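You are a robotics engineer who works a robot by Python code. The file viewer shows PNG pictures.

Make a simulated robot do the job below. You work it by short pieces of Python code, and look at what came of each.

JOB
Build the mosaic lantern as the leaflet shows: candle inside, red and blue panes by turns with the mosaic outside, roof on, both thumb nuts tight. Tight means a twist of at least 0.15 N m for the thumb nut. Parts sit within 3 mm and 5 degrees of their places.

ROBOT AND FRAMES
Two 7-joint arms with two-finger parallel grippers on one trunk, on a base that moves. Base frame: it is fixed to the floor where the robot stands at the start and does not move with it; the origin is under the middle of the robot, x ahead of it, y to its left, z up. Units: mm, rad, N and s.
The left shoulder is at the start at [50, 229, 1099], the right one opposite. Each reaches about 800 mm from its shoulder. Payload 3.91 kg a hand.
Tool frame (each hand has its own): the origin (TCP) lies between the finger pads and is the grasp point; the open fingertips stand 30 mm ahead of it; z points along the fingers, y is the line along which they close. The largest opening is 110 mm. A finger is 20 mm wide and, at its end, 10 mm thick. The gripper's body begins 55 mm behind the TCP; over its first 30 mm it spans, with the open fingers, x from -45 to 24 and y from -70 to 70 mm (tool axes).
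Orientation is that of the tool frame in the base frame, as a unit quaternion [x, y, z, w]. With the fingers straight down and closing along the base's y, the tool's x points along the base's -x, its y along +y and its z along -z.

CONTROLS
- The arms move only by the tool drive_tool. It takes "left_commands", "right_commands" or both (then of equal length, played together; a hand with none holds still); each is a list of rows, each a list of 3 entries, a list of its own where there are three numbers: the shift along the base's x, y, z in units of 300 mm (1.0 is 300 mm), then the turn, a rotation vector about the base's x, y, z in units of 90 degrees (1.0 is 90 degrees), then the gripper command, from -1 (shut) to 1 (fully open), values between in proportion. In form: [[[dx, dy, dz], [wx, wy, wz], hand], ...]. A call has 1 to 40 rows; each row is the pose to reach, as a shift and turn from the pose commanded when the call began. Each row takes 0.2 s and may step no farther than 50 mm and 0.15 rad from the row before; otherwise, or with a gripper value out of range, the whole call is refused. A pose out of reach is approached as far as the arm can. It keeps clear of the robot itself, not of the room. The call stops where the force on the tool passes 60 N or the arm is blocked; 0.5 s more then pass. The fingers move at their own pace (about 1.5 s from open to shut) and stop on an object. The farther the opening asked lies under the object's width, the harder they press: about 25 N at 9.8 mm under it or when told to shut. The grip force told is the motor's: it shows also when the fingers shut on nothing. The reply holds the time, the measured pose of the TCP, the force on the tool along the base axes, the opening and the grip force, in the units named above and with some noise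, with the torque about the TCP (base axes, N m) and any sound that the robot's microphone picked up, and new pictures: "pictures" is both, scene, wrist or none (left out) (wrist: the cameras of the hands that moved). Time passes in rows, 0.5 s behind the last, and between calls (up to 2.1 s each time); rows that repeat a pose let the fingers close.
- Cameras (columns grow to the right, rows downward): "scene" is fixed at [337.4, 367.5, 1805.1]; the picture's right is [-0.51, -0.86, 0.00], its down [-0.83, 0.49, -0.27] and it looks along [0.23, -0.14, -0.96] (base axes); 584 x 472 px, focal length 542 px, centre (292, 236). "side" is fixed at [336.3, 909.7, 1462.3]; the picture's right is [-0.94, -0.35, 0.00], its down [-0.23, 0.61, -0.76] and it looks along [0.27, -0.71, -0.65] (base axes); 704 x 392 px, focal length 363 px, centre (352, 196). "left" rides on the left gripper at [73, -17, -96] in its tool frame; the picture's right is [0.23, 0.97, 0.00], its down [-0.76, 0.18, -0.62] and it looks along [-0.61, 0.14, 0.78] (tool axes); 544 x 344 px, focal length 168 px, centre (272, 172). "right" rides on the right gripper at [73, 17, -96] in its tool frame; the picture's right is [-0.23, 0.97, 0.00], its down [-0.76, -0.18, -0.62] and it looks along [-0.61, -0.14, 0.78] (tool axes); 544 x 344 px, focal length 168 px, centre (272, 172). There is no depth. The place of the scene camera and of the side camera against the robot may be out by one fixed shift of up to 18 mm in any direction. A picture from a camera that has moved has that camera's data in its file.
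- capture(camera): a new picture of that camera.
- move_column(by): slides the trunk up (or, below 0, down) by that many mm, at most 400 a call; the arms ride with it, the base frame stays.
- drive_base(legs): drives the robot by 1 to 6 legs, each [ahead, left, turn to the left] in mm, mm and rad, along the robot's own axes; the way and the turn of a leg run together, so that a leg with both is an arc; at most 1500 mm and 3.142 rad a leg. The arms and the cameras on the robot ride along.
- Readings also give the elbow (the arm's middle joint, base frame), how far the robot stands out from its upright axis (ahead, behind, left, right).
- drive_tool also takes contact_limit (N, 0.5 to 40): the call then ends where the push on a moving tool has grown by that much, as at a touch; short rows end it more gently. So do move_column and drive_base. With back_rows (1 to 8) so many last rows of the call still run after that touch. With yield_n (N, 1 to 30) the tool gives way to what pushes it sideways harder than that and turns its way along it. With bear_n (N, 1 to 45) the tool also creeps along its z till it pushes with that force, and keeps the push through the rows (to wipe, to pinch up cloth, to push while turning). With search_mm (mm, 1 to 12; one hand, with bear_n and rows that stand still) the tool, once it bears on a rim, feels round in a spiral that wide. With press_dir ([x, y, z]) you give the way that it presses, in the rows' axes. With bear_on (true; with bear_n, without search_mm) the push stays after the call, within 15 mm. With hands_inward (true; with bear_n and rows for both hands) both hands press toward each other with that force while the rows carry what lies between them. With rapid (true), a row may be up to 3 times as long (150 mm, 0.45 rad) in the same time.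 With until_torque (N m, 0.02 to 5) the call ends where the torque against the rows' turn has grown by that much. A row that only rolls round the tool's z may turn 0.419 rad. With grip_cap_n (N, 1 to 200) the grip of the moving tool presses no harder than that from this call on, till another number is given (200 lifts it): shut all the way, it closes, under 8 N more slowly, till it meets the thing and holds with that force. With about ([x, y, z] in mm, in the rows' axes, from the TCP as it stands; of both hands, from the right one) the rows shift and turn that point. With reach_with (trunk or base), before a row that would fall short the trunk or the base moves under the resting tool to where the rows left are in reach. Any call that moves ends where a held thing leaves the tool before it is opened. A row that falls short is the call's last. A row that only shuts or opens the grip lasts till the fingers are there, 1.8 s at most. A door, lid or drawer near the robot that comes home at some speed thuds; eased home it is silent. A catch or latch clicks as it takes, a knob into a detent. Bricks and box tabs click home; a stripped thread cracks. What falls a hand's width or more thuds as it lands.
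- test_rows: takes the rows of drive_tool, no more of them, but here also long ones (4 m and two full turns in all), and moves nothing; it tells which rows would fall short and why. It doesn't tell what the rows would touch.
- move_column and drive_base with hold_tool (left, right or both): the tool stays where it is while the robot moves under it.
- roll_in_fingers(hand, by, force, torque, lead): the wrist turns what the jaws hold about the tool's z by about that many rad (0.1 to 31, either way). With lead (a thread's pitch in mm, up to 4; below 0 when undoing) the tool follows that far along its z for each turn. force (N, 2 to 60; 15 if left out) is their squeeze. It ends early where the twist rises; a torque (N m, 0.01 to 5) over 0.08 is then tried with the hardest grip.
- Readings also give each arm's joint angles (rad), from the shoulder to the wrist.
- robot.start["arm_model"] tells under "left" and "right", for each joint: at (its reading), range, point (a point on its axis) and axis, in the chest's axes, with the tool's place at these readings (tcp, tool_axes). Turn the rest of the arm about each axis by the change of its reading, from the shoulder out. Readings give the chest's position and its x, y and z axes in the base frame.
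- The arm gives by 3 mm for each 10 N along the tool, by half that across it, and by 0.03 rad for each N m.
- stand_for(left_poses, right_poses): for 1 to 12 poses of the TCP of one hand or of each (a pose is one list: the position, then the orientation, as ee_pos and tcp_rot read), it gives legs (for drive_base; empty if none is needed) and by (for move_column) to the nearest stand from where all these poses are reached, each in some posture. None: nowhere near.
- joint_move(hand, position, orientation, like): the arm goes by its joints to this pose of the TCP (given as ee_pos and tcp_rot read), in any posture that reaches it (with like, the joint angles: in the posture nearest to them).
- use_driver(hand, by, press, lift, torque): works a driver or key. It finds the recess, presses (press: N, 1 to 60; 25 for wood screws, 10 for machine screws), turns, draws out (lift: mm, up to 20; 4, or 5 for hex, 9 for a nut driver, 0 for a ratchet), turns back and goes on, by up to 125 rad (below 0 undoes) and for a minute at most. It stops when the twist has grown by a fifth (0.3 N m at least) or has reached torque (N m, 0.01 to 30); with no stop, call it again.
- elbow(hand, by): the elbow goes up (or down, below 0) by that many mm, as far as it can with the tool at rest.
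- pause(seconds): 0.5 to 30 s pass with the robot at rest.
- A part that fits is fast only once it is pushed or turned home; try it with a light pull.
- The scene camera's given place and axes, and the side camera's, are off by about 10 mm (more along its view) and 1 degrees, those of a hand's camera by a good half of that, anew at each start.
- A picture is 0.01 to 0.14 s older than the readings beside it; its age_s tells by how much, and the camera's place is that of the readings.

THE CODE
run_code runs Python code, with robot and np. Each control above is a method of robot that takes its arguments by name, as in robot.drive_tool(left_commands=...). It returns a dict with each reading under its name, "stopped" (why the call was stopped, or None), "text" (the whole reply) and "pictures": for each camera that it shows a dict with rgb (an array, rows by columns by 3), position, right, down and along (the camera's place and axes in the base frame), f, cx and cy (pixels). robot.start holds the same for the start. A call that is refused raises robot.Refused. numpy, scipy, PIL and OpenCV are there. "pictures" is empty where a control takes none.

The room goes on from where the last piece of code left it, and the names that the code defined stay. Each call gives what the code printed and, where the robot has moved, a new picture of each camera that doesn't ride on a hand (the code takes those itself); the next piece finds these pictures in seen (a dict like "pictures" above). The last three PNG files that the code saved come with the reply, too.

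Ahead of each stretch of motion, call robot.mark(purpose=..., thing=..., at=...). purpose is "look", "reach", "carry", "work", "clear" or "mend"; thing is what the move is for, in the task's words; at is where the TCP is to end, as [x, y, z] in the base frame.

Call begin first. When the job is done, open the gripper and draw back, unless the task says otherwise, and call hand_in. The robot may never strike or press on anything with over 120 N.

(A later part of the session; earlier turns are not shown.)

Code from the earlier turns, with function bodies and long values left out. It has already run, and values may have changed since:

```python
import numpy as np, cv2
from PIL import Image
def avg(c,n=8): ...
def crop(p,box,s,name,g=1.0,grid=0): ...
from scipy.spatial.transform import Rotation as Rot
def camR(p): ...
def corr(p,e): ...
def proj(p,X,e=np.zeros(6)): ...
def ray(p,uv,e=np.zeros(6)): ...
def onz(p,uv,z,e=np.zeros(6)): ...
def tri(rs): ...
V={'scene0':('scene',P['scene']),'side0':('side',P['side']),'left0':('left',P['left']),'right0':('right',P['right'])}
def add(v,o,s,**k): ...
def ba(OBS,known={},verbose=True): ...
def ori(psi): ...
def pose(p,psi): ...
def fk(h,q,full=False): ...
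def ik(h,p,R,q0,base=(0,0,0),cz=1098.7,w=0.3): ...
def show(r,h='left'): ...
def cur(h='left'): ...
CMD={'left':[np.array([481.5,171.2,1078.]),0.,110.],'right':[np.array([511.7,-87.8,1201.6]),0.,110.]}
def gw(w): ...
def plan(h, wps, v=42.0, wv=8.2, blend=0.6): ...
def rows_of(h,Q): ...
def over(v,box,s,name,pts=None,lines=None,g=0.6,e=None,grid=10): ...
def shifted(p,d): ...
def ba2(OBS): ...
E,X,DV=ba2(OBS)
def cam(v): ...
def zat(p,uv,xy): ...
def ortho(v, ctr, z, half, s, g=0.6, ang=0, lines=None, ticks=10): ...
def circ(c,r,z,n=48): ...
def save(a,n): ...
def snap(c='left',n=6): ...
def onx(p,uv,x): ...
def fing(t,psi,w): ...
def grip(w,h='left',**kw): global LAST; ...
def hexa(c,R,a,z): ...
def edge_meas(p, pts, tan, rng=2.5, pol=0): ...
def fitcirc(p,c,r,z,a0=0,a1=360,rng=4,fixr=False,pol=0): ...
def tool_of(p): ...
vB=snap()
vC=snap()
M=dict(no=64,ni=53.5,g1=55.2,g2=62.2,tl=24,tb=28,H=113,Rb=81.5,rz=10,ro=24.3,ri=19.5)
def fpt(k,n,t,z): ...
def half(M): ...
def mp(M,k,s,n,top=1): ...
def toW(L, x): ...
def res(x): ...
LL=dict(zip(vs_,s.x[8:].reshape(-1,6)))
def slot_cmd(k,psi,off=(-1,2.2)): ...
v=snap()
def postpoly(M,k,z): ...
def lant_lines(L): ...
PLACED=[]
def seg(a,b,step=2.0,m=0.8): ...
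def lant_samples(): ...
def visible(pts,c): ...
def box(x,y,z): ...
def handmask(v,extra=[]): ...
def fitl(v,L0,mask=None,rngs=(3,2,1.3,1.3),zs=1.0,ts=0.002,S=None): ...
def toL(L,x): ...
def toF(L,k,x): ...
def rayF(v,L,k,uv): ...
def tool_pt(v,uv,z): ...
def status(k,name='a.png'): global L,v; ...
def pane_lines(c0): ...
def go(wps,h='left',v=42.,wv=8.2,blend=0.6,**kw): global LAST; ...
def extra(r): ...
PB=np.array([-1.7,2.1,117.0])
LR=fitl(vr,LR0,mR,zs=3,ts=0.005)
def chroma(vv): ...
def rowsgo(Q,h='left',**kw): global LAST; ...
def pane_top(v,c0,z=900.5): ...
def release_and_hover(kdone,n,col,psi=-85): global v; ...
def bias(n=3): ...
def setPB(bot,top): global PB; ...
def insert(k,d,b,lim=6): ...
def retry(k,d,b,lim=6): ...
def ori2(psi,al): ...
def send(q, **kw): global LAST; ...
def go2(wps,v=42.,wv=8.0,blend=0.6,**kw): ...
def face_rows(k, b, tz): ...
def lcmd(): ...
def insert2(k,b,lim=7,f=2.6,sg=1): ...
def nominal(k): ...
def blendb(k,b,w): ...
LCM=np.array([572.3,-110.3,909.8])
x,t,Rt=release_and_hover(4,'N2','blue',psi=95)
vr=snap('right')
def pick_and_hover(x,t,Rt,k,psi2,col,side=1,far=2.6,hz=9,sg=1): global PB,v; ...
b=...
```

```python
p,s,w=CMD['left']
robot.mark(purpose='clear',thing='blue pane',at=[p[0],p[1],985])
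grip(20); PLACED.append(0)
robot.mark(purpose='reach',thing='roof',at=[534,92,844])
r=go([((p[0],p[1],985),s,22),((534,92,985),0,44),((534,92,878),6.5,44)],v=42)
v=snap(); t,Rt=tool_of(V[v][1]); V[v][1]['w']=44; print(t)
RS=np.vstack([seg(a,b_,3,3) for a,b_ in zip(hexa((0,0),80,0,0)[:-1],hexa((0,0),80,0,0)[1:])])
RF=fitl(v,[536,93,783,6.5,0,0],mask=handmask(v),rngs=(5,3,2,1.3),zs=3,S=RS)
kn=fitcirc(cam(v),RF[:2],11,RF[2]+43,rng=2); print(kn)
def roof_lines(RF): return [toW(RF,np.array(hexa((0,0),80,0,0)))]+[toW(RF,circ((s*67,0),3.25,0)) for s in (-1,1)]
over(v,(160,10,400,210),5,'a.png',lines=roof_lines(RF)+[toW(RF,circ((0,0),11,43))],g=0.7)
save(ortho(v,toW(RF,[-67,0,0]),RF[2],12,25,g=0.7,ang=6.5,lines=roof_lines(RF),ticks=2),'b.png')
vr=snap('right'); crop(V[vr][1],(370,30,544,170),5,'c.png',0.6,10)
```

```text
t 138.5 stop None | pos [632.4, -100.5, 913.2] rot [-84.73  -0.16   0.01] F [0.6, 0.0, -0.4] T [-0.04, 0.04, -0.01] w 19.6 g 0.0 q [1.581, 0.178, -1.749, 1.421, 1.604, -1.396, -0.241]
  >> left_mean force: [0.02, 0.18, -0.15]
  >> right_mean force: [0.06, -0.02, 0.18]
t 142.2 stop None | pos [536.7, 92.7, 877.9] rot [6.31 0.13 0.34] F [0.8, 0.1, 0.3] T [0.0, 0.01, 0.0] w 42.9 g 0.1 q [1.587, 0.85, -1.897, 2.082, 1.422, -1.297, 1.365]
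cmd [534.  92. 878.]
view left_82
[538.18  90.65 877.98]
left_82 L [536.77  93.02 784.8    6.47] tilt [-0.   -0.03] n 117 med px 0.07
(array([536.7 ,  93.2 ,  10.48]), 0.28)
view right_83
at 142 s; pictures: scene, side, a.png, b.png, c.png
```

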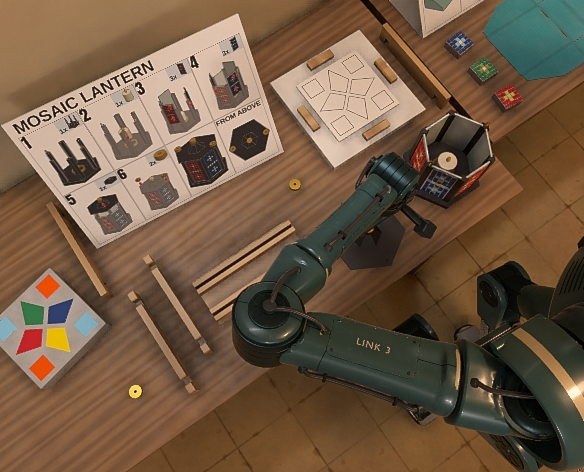

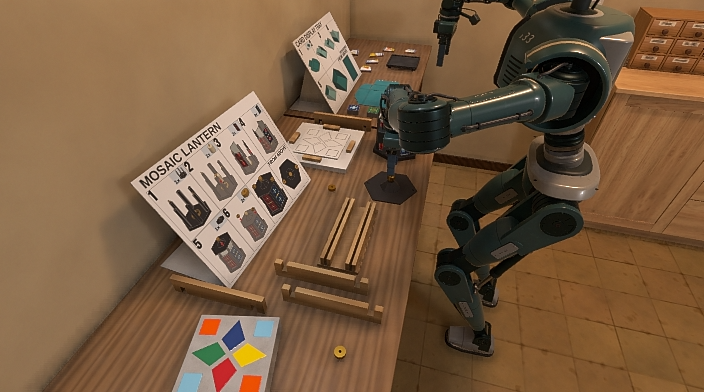

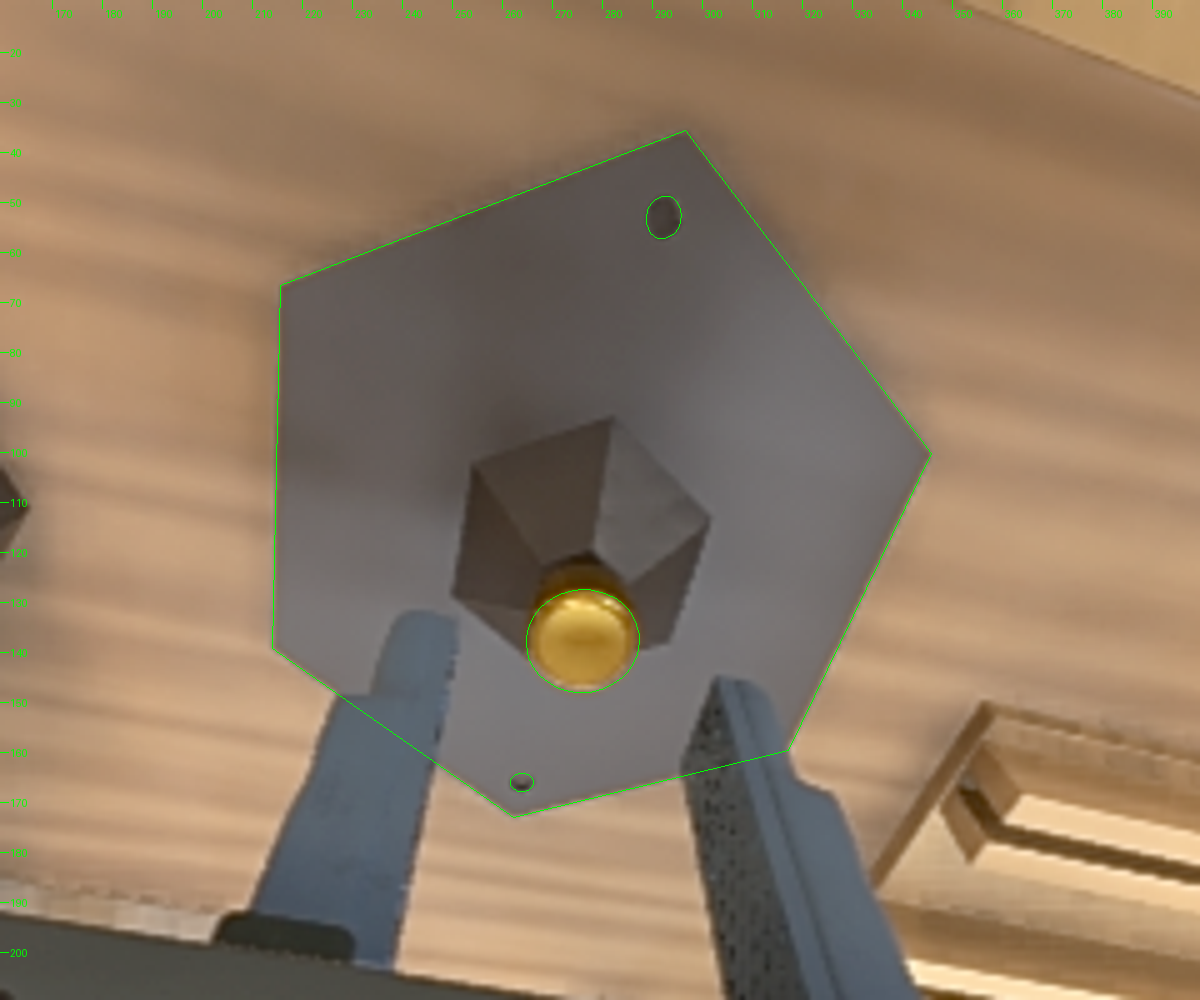

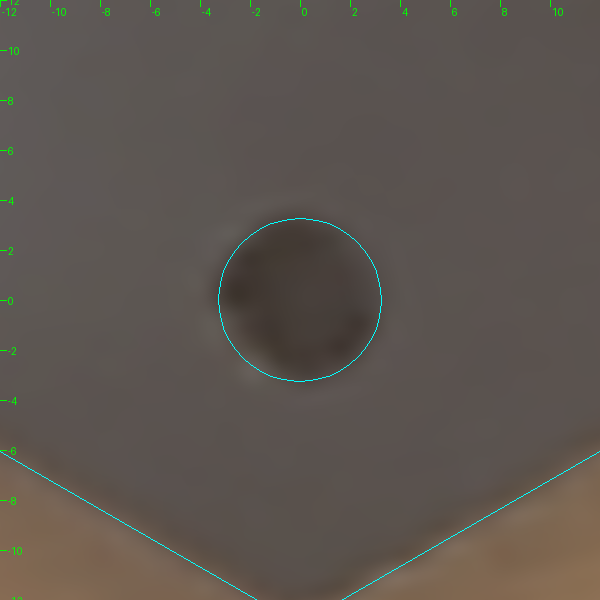

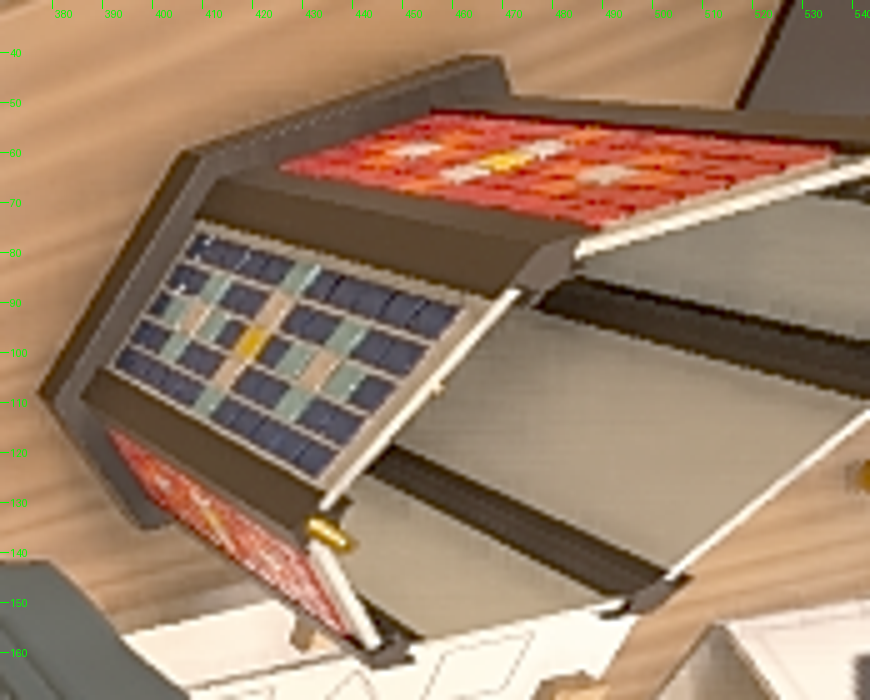

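```python
FC=np.array([-1.3,1.3,0])
dd=Rt@(Rt.T@(RF[:3]-t)-FC); xy=CMD['left'][0][:2]+dd[:2]
go([((*xy,862),6.6,38),((*xy,843),6.6,34)],v=18)
r=grip(0)
v=snap(); V[v][1]['w']=20; t,Rt=tool_of(V[v][1]); RF=fitl(v,RF,mask=handmask(v),rngs=(4,3,2,1.3),zs=3,S=RS)
RC=Rt.T@(RF[:3]-t); print('roof centre in tool',RC)
if 15<r['left_width']<24:
    tg=np.array([572.8,-109,910+14+3+12])-ori(-84.8).apply(RC)
    robot.mark(purpose='carry',thing='roof',at=[tg[0],tg[1],tg[2]-26])
    go([((*xy,900),6.6,0),((*xy,1005),-20,0),((*tg[:2],1020),-84.8,0),(tg,-84.8,0)],v=30,wv=7)
    v=snap(); V[v][1]['w']=20
    over(v,(160,10,400,210),5,'a.png',g=0.7)
    vr=snap('right'); crop(V[vr][1],(370,30,544,190),6,'c.png',0.6,10)
```

```text
t 143.3 stop None | pos [533.3, 91.9, 841.1] rot [6.77 0.13 0.34] F [0.5, 0.8, -0.6] T [0.02, -0.01, 0.0] w 34.3 g 0.0 q [1.508, 0.838, -1.93, 2.049, 1.337, -1.239, 1.377]
cmd [531.44  92.94 843.  ]
t 144.0 stop None | pos [533.0, 92.0, 841.0] rot [ 6.65 -0.34  0.02] F [-0.5, -0.5, -0.2] T [0.0, 0.0, -0.05] w 21.0 g 24.8 q [1.506, 0.843, -1.93, 2.056, 1.328, -1.232, 1.381]
  >> left_mean force: [-0.16, -0.2, 0.26]
  >> right_mean force: [0.23, -0.04, 0.05]
view left_84
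left_84 L [536.68  94.92 783.84   6.52] tilt [0.21 0.01] n 112 med px 0.08
roof centre in tool [-0.84  0.74 57.58]
t 147.9 stop None | pos [572.1, -105.9, 997.9] rot [-84.49  -0.16   0.01] F [0.0, -0.5, -2.5] T [0.02, -0.01, 0.05] w 21.0 g 25.4 q [1.721, 0.232, -1.642, 1.672, 1.71, -1.52, -0.044]
cmd [ 571.99 -108.23  996.58]
view left_85
view right_86
at 148 s; pictures: scene, side, a.png, c.png
```

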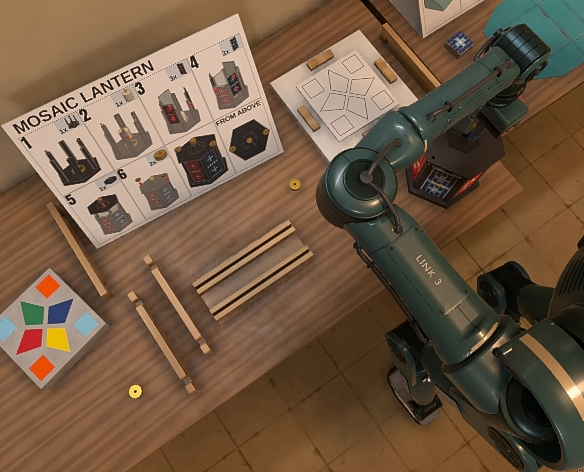

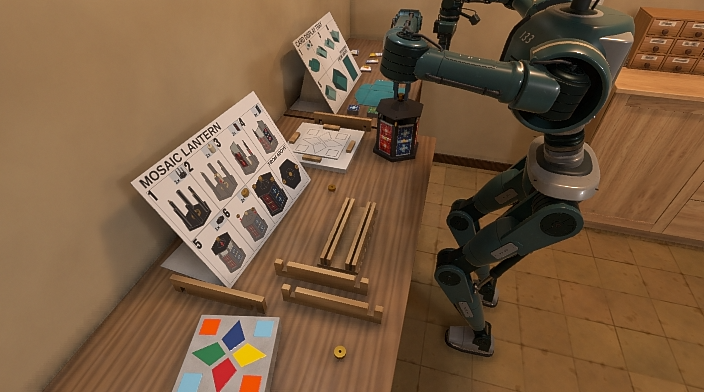

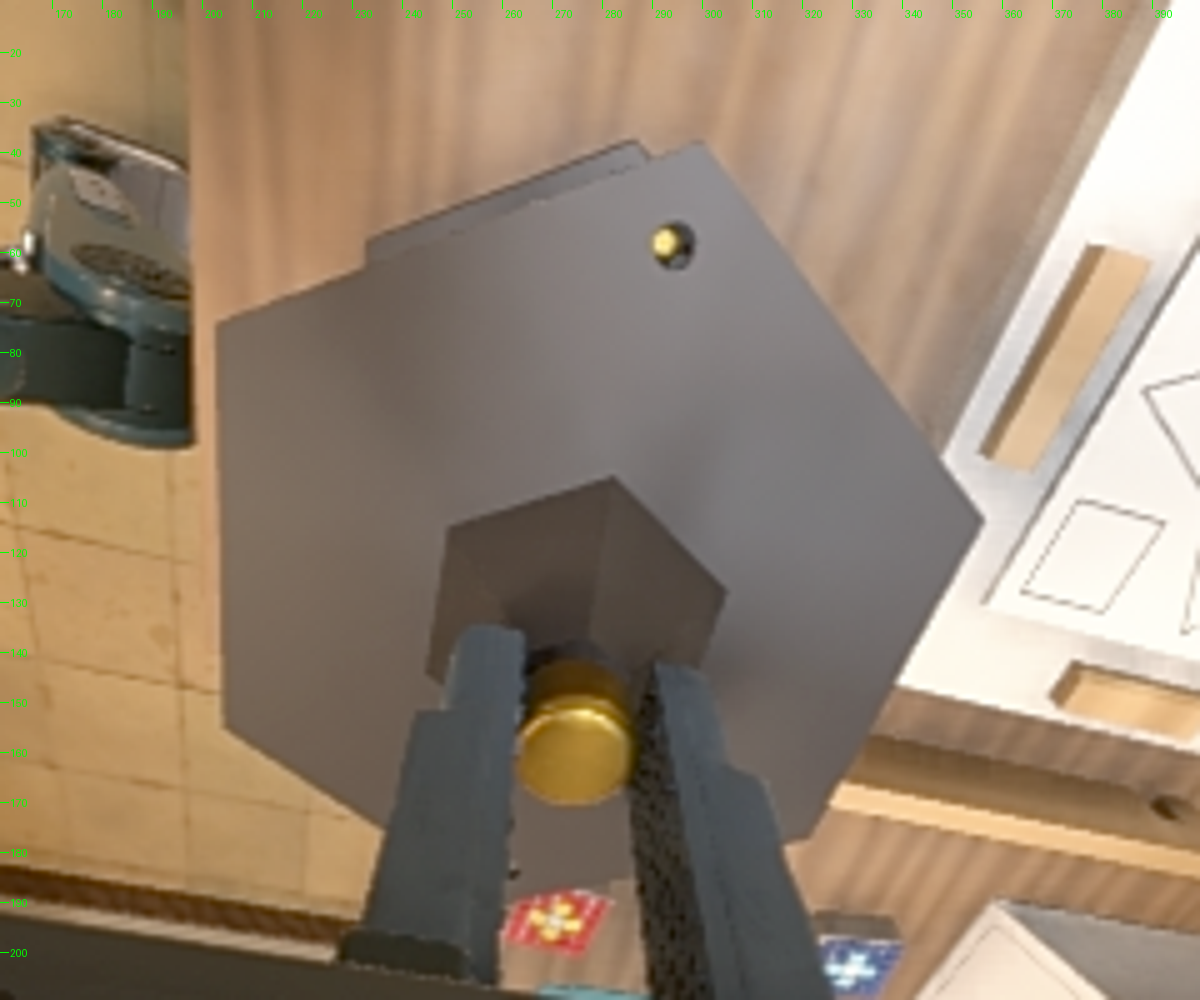

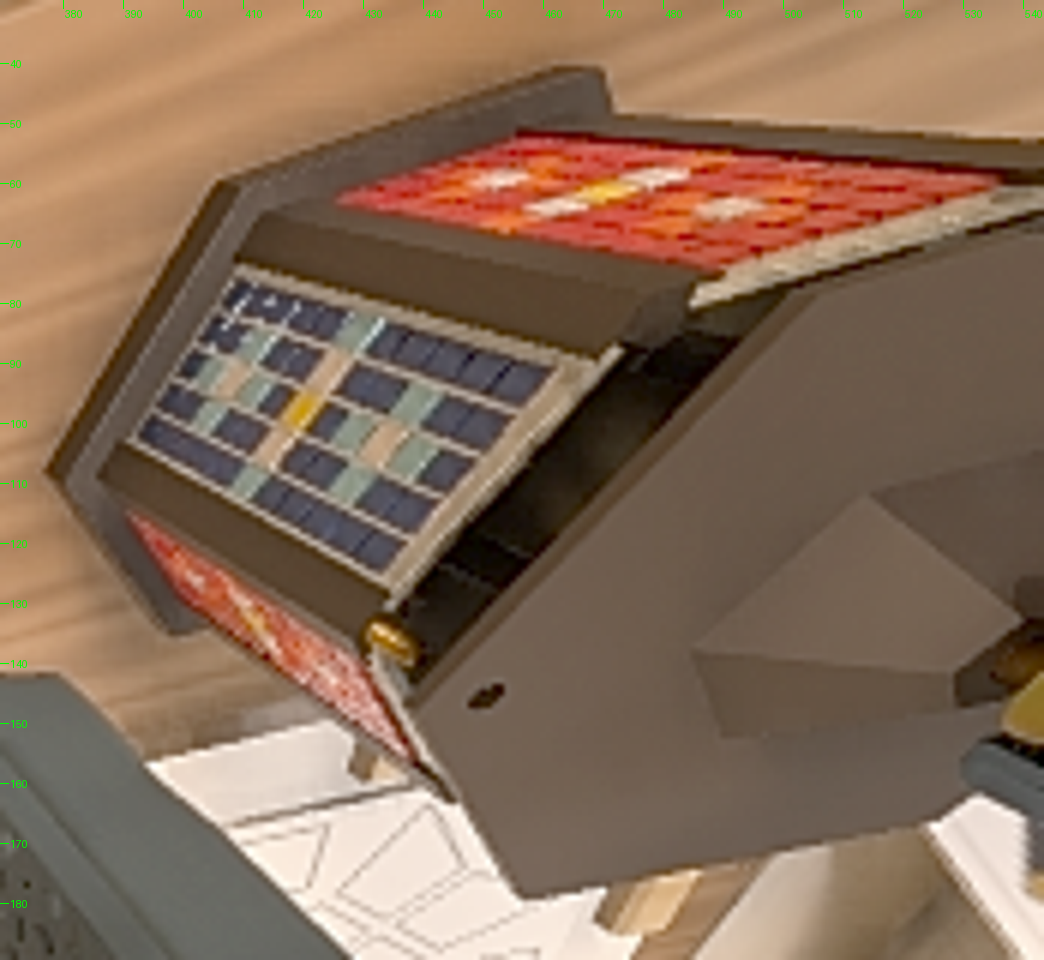

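```python
def blob(v,uv,r,fn):
    im=V[v][1]['rgb'].astype(float); u0,v0=int(uv[0]),int(uv[1]); ys,xs=np.mgrid[v0-r:v0+r+1,u0-r:u0+r+1]; w=fn(im[ys,xs]); w=np.clip(w-(0.5*w.max()+0.5*np.median(w)),0,None); w=np.minimum(w,0.5*w.max())
    return np.array([(w*xs).sum(),(w*ys).sum()])/w.sum()+0.5
# stud height from earlier close views
for vv,uv in [(vC,np.array((60,0))+np.array((922,310))/3),(vB,np.array((60,0))+np.array((821,265))/3)]:
    c,d_=ray(cam(vv),uv); a=toL(LL[vv],c); d_=toL(LL[vv],c+d_)-a; s_=(np.array([0,66.97])-a[:2])@d_[:2]/(d_[:2]@d_[:2]); print('stud tip',a+s_*d_)
def roof_status():
    global v,RF,vr
    v=snap(); V[v][1]['w']=20; t,Rt=tool_of(V[v][1]); c=t+Rt@RC
    RF=fitl(v,[*c,CMD['left'][1],0,0],mask=handmask(v),rngs=(2,1.3,1.3),zs=1,ts=0.02,S=RS); print('in tool',Rt.T@(RF[:3]-t))
    hn=toW(RF,[-67,0,0]); hf=toW(RF,[67,0,0]); uv=blob(v,proj(cam(v),hn),5,lambda a:a[...,0]+a[...,1])
    sn=onz(cam(v),uv,923.5); sf=sn-134*np.array([np.cos(np.radians(95.13)),np.sin(np.radians(95.13)),0])
    print('near: stud-hole',sn-hn,'far',sf-hf)
    vr=snap('right',10); s2=toW(LR,[0,-66.97,M['H']+14]); zr=s2[2]+(hf[2]-923.5); uvr=blob(vr,proj(cam(vr),[s2[0],s2[1],zr]),5,lambda a:-a.sum(-1)); print('right cam far: stud-hole',s2-onz(cam(vr),uvr,zr))
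    a=over(v,(275,35,315,75),14,'a.png',pts={'s':sn},lines=roof_lines(RF),g=0.7); b=over(vr,(420,122,470,162),14,'a.png',lines=[[s2-[0,0,14],s2+[0,0,25]]],g=0.6); save(np.hstack([a,b]),'a.png')
    return sn-hn,sf-hf
dn,df=roof_status()
```

```text
stud tip [ -0.02  66.91 124.86]
stud tip [ -0.02  66.92 124.6 ]
view left_87
left_87 L [ 576.22 -107.24  940.41  -84.82] tilt [ 0.24 -0.41] n 106 med px 0.07
in tool [-0.86  0.71 57.72]
near: stud-hole [  0.24  -0.66 -17.14] far [  0.11  -0.67 -16.67]
view right_88
right cam far: stud-hole [  0.86   0.27 -16.67]
at 148 s; pictures: a.png
```

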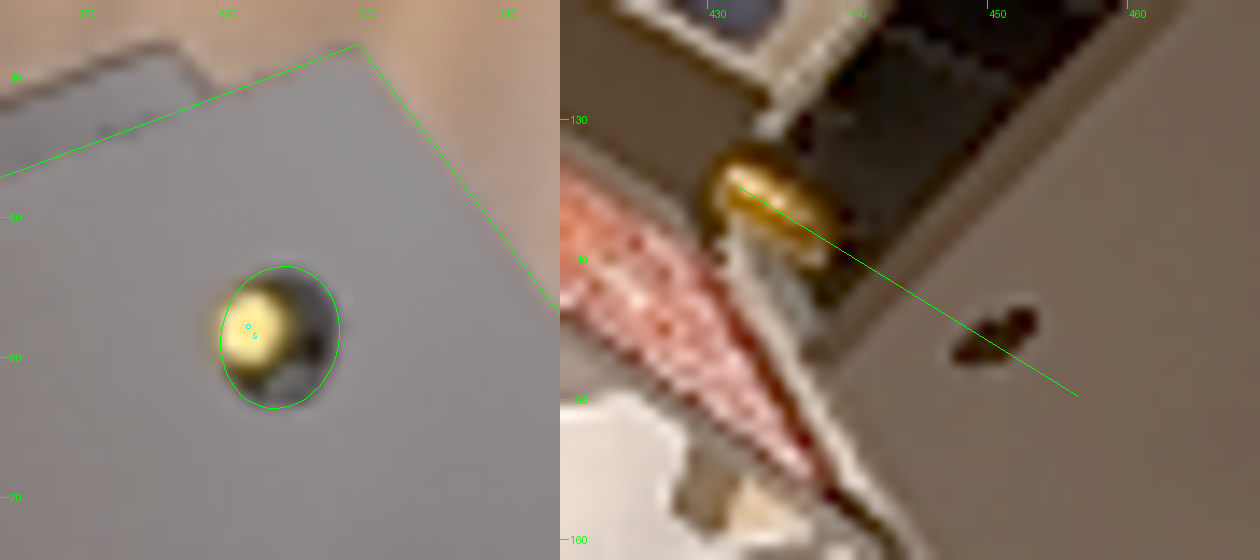

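```python
p,psi,w=CMD['left']
r=go([(p+[0.3,-0.5,-11.5],psi,0)],v=6)
dn,df=roof_status(); Image.open('a.png').save('b.png')
dm=(dn+df)/2
if np.linalg.norm(dm[:2])<2.5 and abs(dn[0]-df[0])<1.2:
    p,psi,w=CMD['left']; p0=p+[0.8*dm[0],0.8*dm[1],0]
    r=send([np.r_[p0+[0,0,z],psi,0,0] for z in (-0.3,-2,-4.5,-8,-12,-16,-19,-22)],contact_limit=6)
    v=snap(); print(tool_of(V[v][1])[0]); vr=snap('right')
    a=over(v,(275,35,315,75),14,'a.png',g=0.7); b=over(vr,(410,82,510,162),7,'a.png',g=0.6); save(np.hstack([a,b]),'a.png')
```

```text
t 149.0 stop None | pos [573.2, -107.4, 983.8] rot [-84.41  -0.16   0.01] F [-0.2, 0.5, -3.6] T [0.01, 0.0, -0.04] w 21.0 g 24.8 q [1.698, 0.225, -1.658, 1.67, 1.688, -1.501, -0.038]
cmd [ 572.29 -108.73  985.08]
view left_89
left_89 L [ 575.38 -108.52  927.18  -84.72] tilt [ 0.27 -0.4 ] n 106 med px 0.07
in tool [-0.89  0.76 57.68]
near: stud-hole [ 0.57  1.09 -3.96] far [ 0.23  1.06 -3.41]
view right_90
right cam far: stud-hole [ 0.35  1.13 -3.41]
t 151.1 stop stopped in row 8 (left hand): the force on the tool changed by as much as was asked; the commanded pose now lies on the row's line, as far along as the tool got | pos [574.6, -105.7, 971.6] rot [-84.41  -0.08   0.08] F [1.2, -0.2, -2.2] T [0.02, 0.0, 0.02] w 21.0 g 24.5 q [1.688, 0.227, -1.684, 1.672, 1.674, -1.475, -0.04]
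cmd [ 572.6  -107.87  971.56  -84.8     0.      0.  ]
view left_91
[ 575.43 -106.61  970.94]
view right_92
at 151 s; pictures: scene, side, b.png, a.png
```

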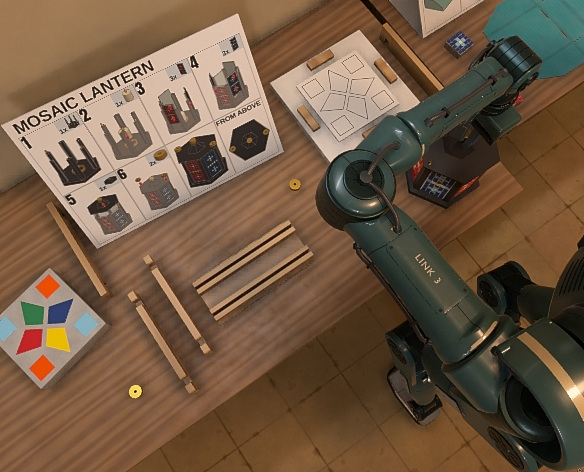

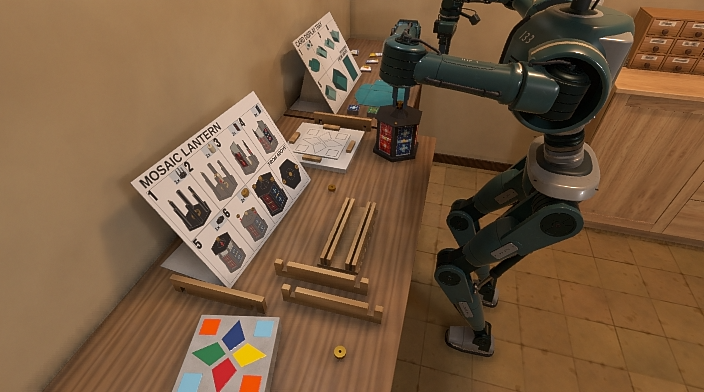

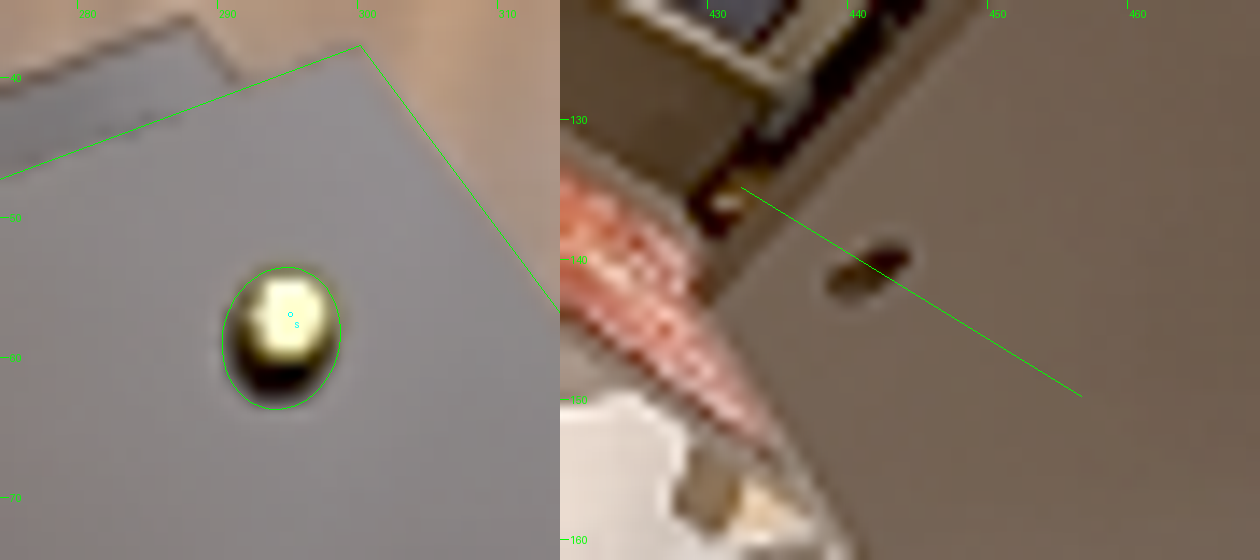

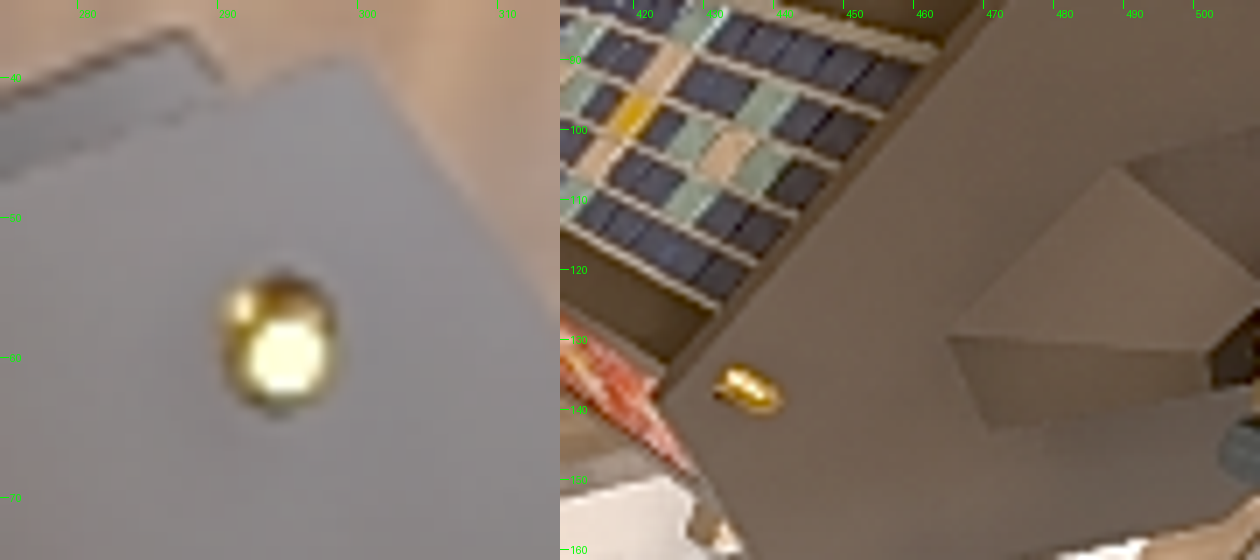

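```python
p,s,w=CMD['left']
robot.mark(purpose='clear',thing='roof',at=[p[0],p[1],1015])
grip(40)
robot.mark(purpose='reach',thing='thumb nut',at=[691,164,813])
r=go([((p[0],p[1],1015),s,40),((691,164,1000),-85,40),((691,164,845),-85,40)],v=42)
v=snap(); V[v][1]['w']=40; t,Rt=tool_of(V[v][1]); print(t)
nc=fitcirc(cam(v),X['nut1'],12,792,rng=4); print(nc)
over(v,(220,80,330,170),8,'a.png',lines=[circ(nc[0],nc[0][2],792),circ(nc[0],nc[0][2],781.5)],g=0.8)
def studpic(vv,Lx,box,s):
    ls=[toW(Lx,circ((0,66.97),2.5,M['H']+z)) for z in (0,12.9)]
    return np.array(over(vv,box,s,'b.png',lines=ls,g=0.8))
save(np.hstack([studpic(vC,LL[vC],(330,70,385,120),12),np.array(crop(V['left_81'][1],(145,10,200,60),12,'b.png',0.8))]),'b.png')
vr=snap('right'); crop(V[vr][1],(370,30,544,190),5,'c.png',0.6,10)
```

```text
t 151.8 stop None | pos [573.2, -106.1, 972.0] rot [-84.41  -0.08   0.08] F [-0.1, -0.4, 1.2] T [-0.03, 0.03, 0.01] w 40.3 g 0.1 q [1.688, 0.225, -1.684, 1.672, 1.674, -1.475, -0.038]
  >> left_mean force: [0.21, 0.15, -0.78]
  >> right_mean force: [0.3, 0.21, -0.22]
t 154.8 stop None | pos [692.5, 168.6, 843.8] rot [-85.06  -0.09  -0.24] F [-0.7, 0.3, -0.3] T [-0.04, 0.01, 0.01] w 40.3 g 0.1 q [1.443, 0.724, -1.765, 1.358, 1.536, -1.278, -0.834]
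cmd [691. 164. 845.]
view left_93
[694.04 168.22 843.41]
(array([695.15, 166.81,  11.28]), 0.09)
view right_94
at 155 s; pictures: scene, side, a.png, b.png, c.png
```

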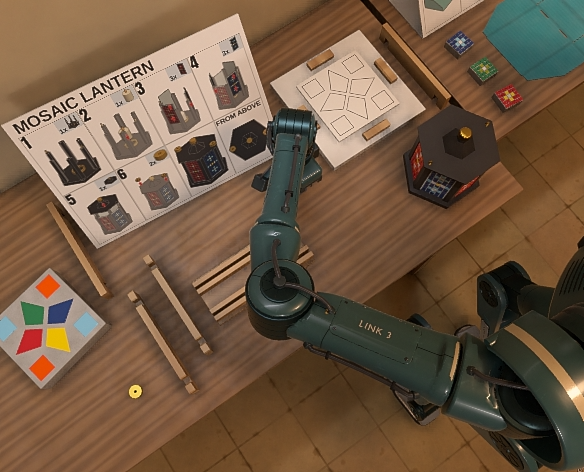

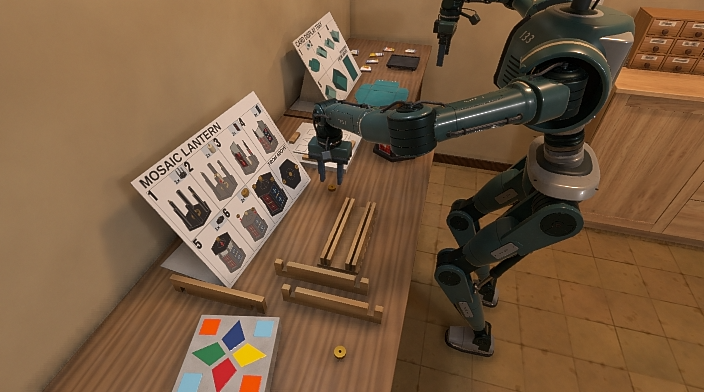

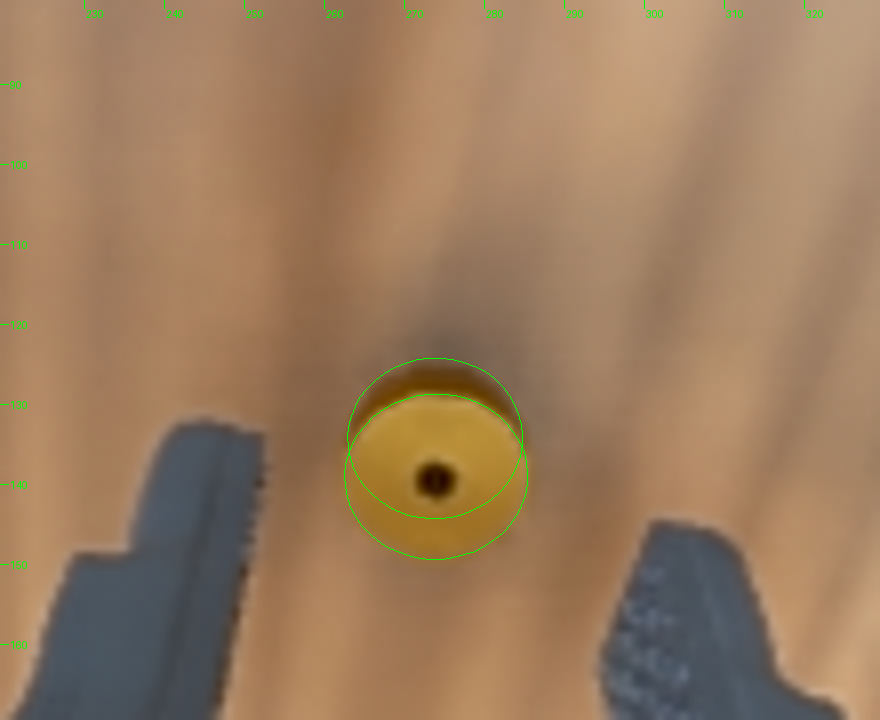

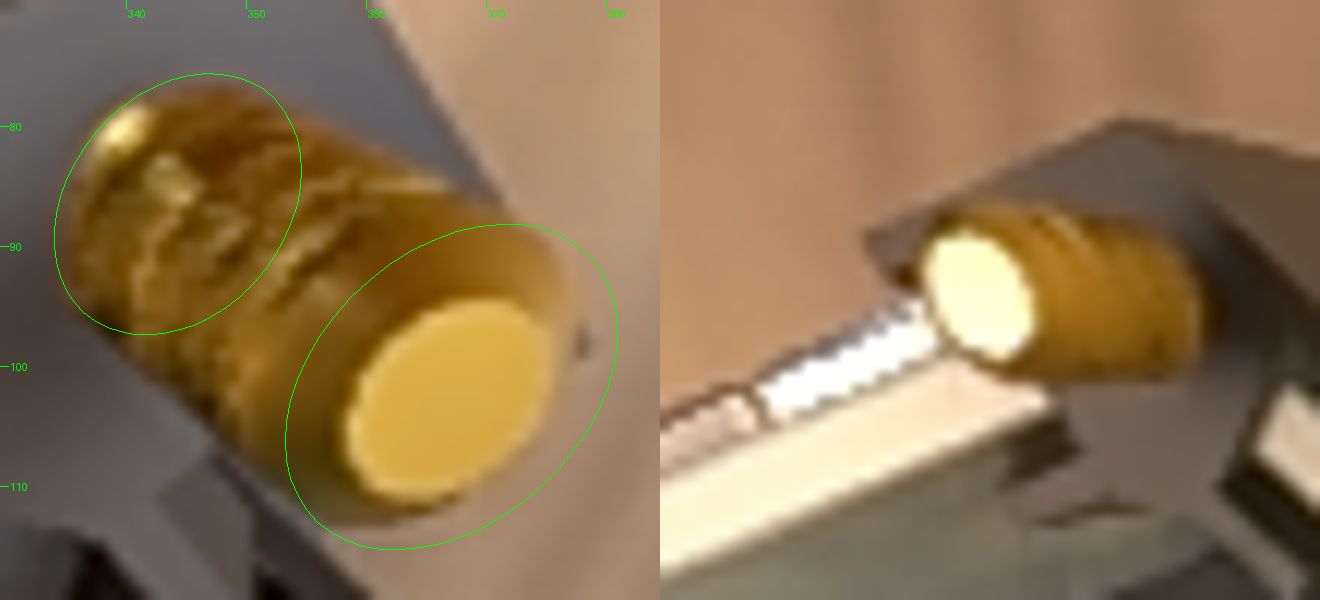

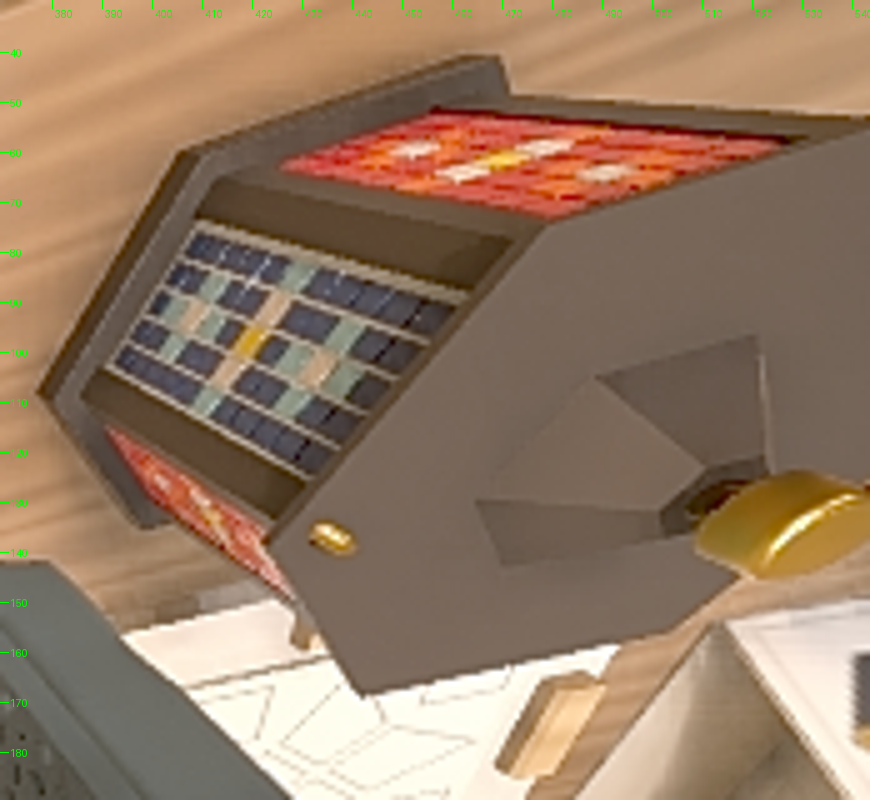

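```python
AX=np.array([0.7,1.2,0])
dd=Rt@(Rt.T@(np.r_[nc[0][:2],792]-t)-AX); xy=CMD['left'][0][:2]+dd[:2]
r=go([((*xy,828),-85,36),((*xy,814),-85,33)],v=12)
v0=snap(); t,Rt=tool_of(V[v0][1]); nc=fitcirc(cam(v0),nc[0],11.2,792,rng=4); print(nc,'in tool',Rt.T@(np.r_[nc[0][:2],792]-t))
a=over(v0,(230,110,320,190),7,'a.png',lines=[circ(nc[0],nc[0][2],792),circ(nc[0],nc[0][2],782)],g=0.8)
it=Rt.T@(np.r_[nc[0][:2],792]-t)
if nc[1]<0.3 and np.linalg.norm((it-AX)[:2])<2.5:
    r=grip(0); v=snap(); b=over(v,(230,110,320,190),7,'a.png',g=0.8); save(np.hstack([a,b]),'a.png')
vs=snap('side'); crop(V[vs][1],(310,160,360,205),12,'b.png',0.7,10)
```

```text
t 155.9 stop None | pos [692.8, 165.5, 814.1] rot [-85.06  -0.09  -0.24] F [-0.6, 0.4, -0.1] T [-0.01, -0.04, -0.01] w 33.9 g 0.0 q [1.384, 0.691, -1.768, 1.309, 1.511, -1.227, -0.841]
cmd [690.98 161.79 814.  ]
view left_95
(array([694.38, 165.34,  11.35]), 0.1) in tool [ 1.43  0.99 21.48]
t 156.7 stop None | pos [692.7, 165.5, 814.2] rot [-85.06  -0.09  -0.24] F [0.1, -0.4, -0.6] T [0.01, 0.01, -0.02] w 20.4 g 25.3 q [1.384, 0.691, -1.768, 1.309, 1.511, -1.227, -0.841]
  >> left_mean force: [0.08, -0.09, 0.04]
  >> right_mean force: [-0.04, -0.15, -0.09]
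view left_96
view side_97
at 157 s; pictures: scene, side, a.png, b.png
```

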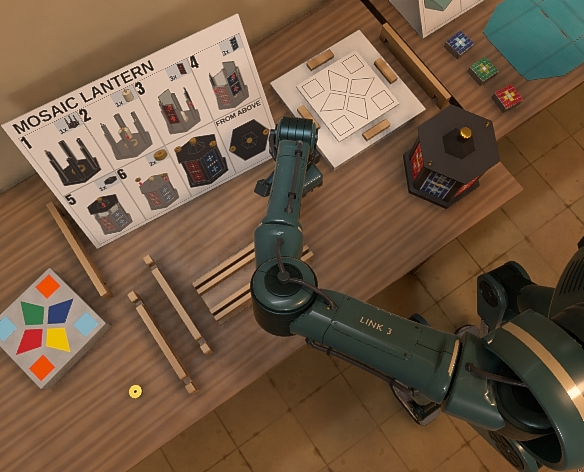

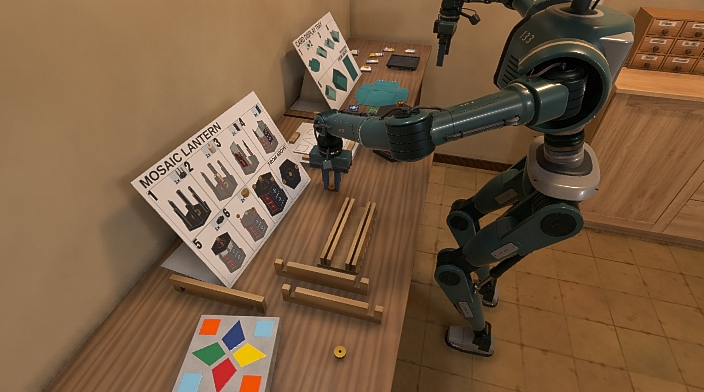

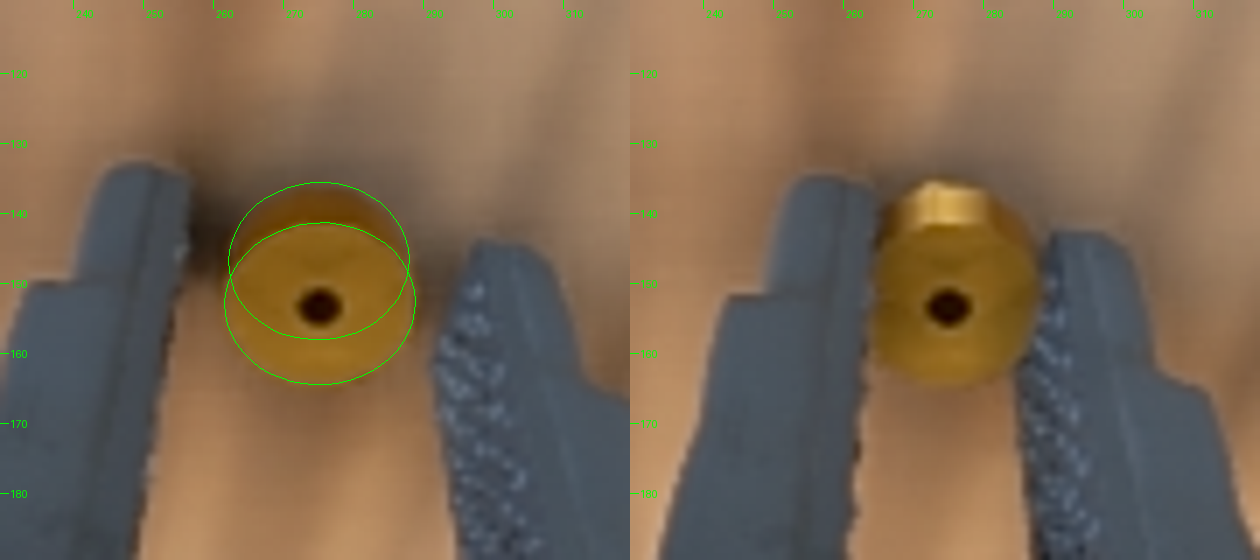

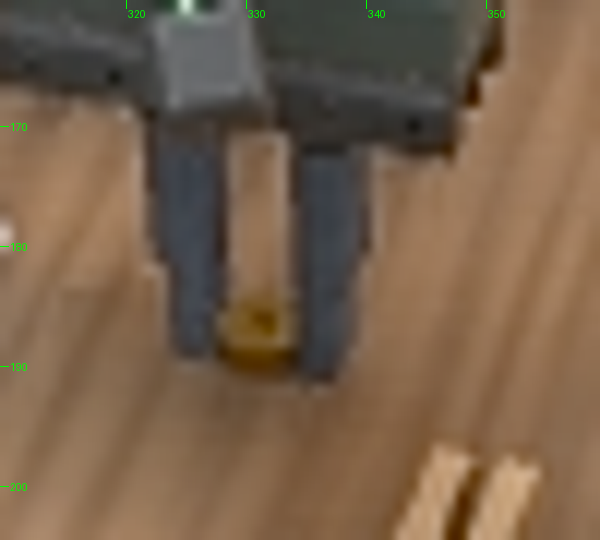

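```python
NB=np.array([0.9,1.1,32.5])
S2c=np.array([572.3+6.0,-109.3-66.7,923.3]); tg=S2c+[0,0,29]-ori(10).apply(NB)
robot.mark(purpose='carry',thing='thumb nut',at=[tg[0],tg[1],954])
p=CMD['left'][0]
r=go([((p[0],p[1],880),-80,0),((670,110,1015),-55,0),((*tg[:2],1020),10,0),(tg,10,0)],v=40)
v=snap(); V[v][1]['w']=20; t,Rt=tool_of(V[v][1]); print(t)
NBOX=[box((-12,13),(-11,12),(20,34))]
RF=fitl(v,[574.5,-107.5,913.4,95.2,0,0],mask=handmask(v,NBOX),rngs=(4,3,2,1.3),zs=2,ts=0.004,S=RS)
over(v,(200,20,440,210),5,'a.png',lines=roof_lines(RF),g=0.7)
vr=snap('right',10); s2=toW(LR,[0,-66.97,M['H']+12.9]); over(vr,(405,110,505,190),10,'c.png',lines=[[s2-[0,0,10],s2+[0,0,45]]],g=0.6)
```

```text
t 160.3 stop None | pos [579.4, -175.3, 985.6] rot [9.98 0.02 0.23] F [0.3, -0.2, -0.3] T [-0.02, -0.01, 0.02] w 20.4 g 24.6 q [1.726, -0.003, -1.695, 1.433, 1.74, -1.473, 1.593]
cmd [ 579.38 -176.93  984.8 ]
view left_98
[ 581.74 -177.45  986.41]
left_98 L [ 574.87 -109.63  913.61   95.03] tilt [1.17 0.35] n 106 med px 0.1
view right_99
at 160 s; pictures: scene, side, a.png, c.png
```

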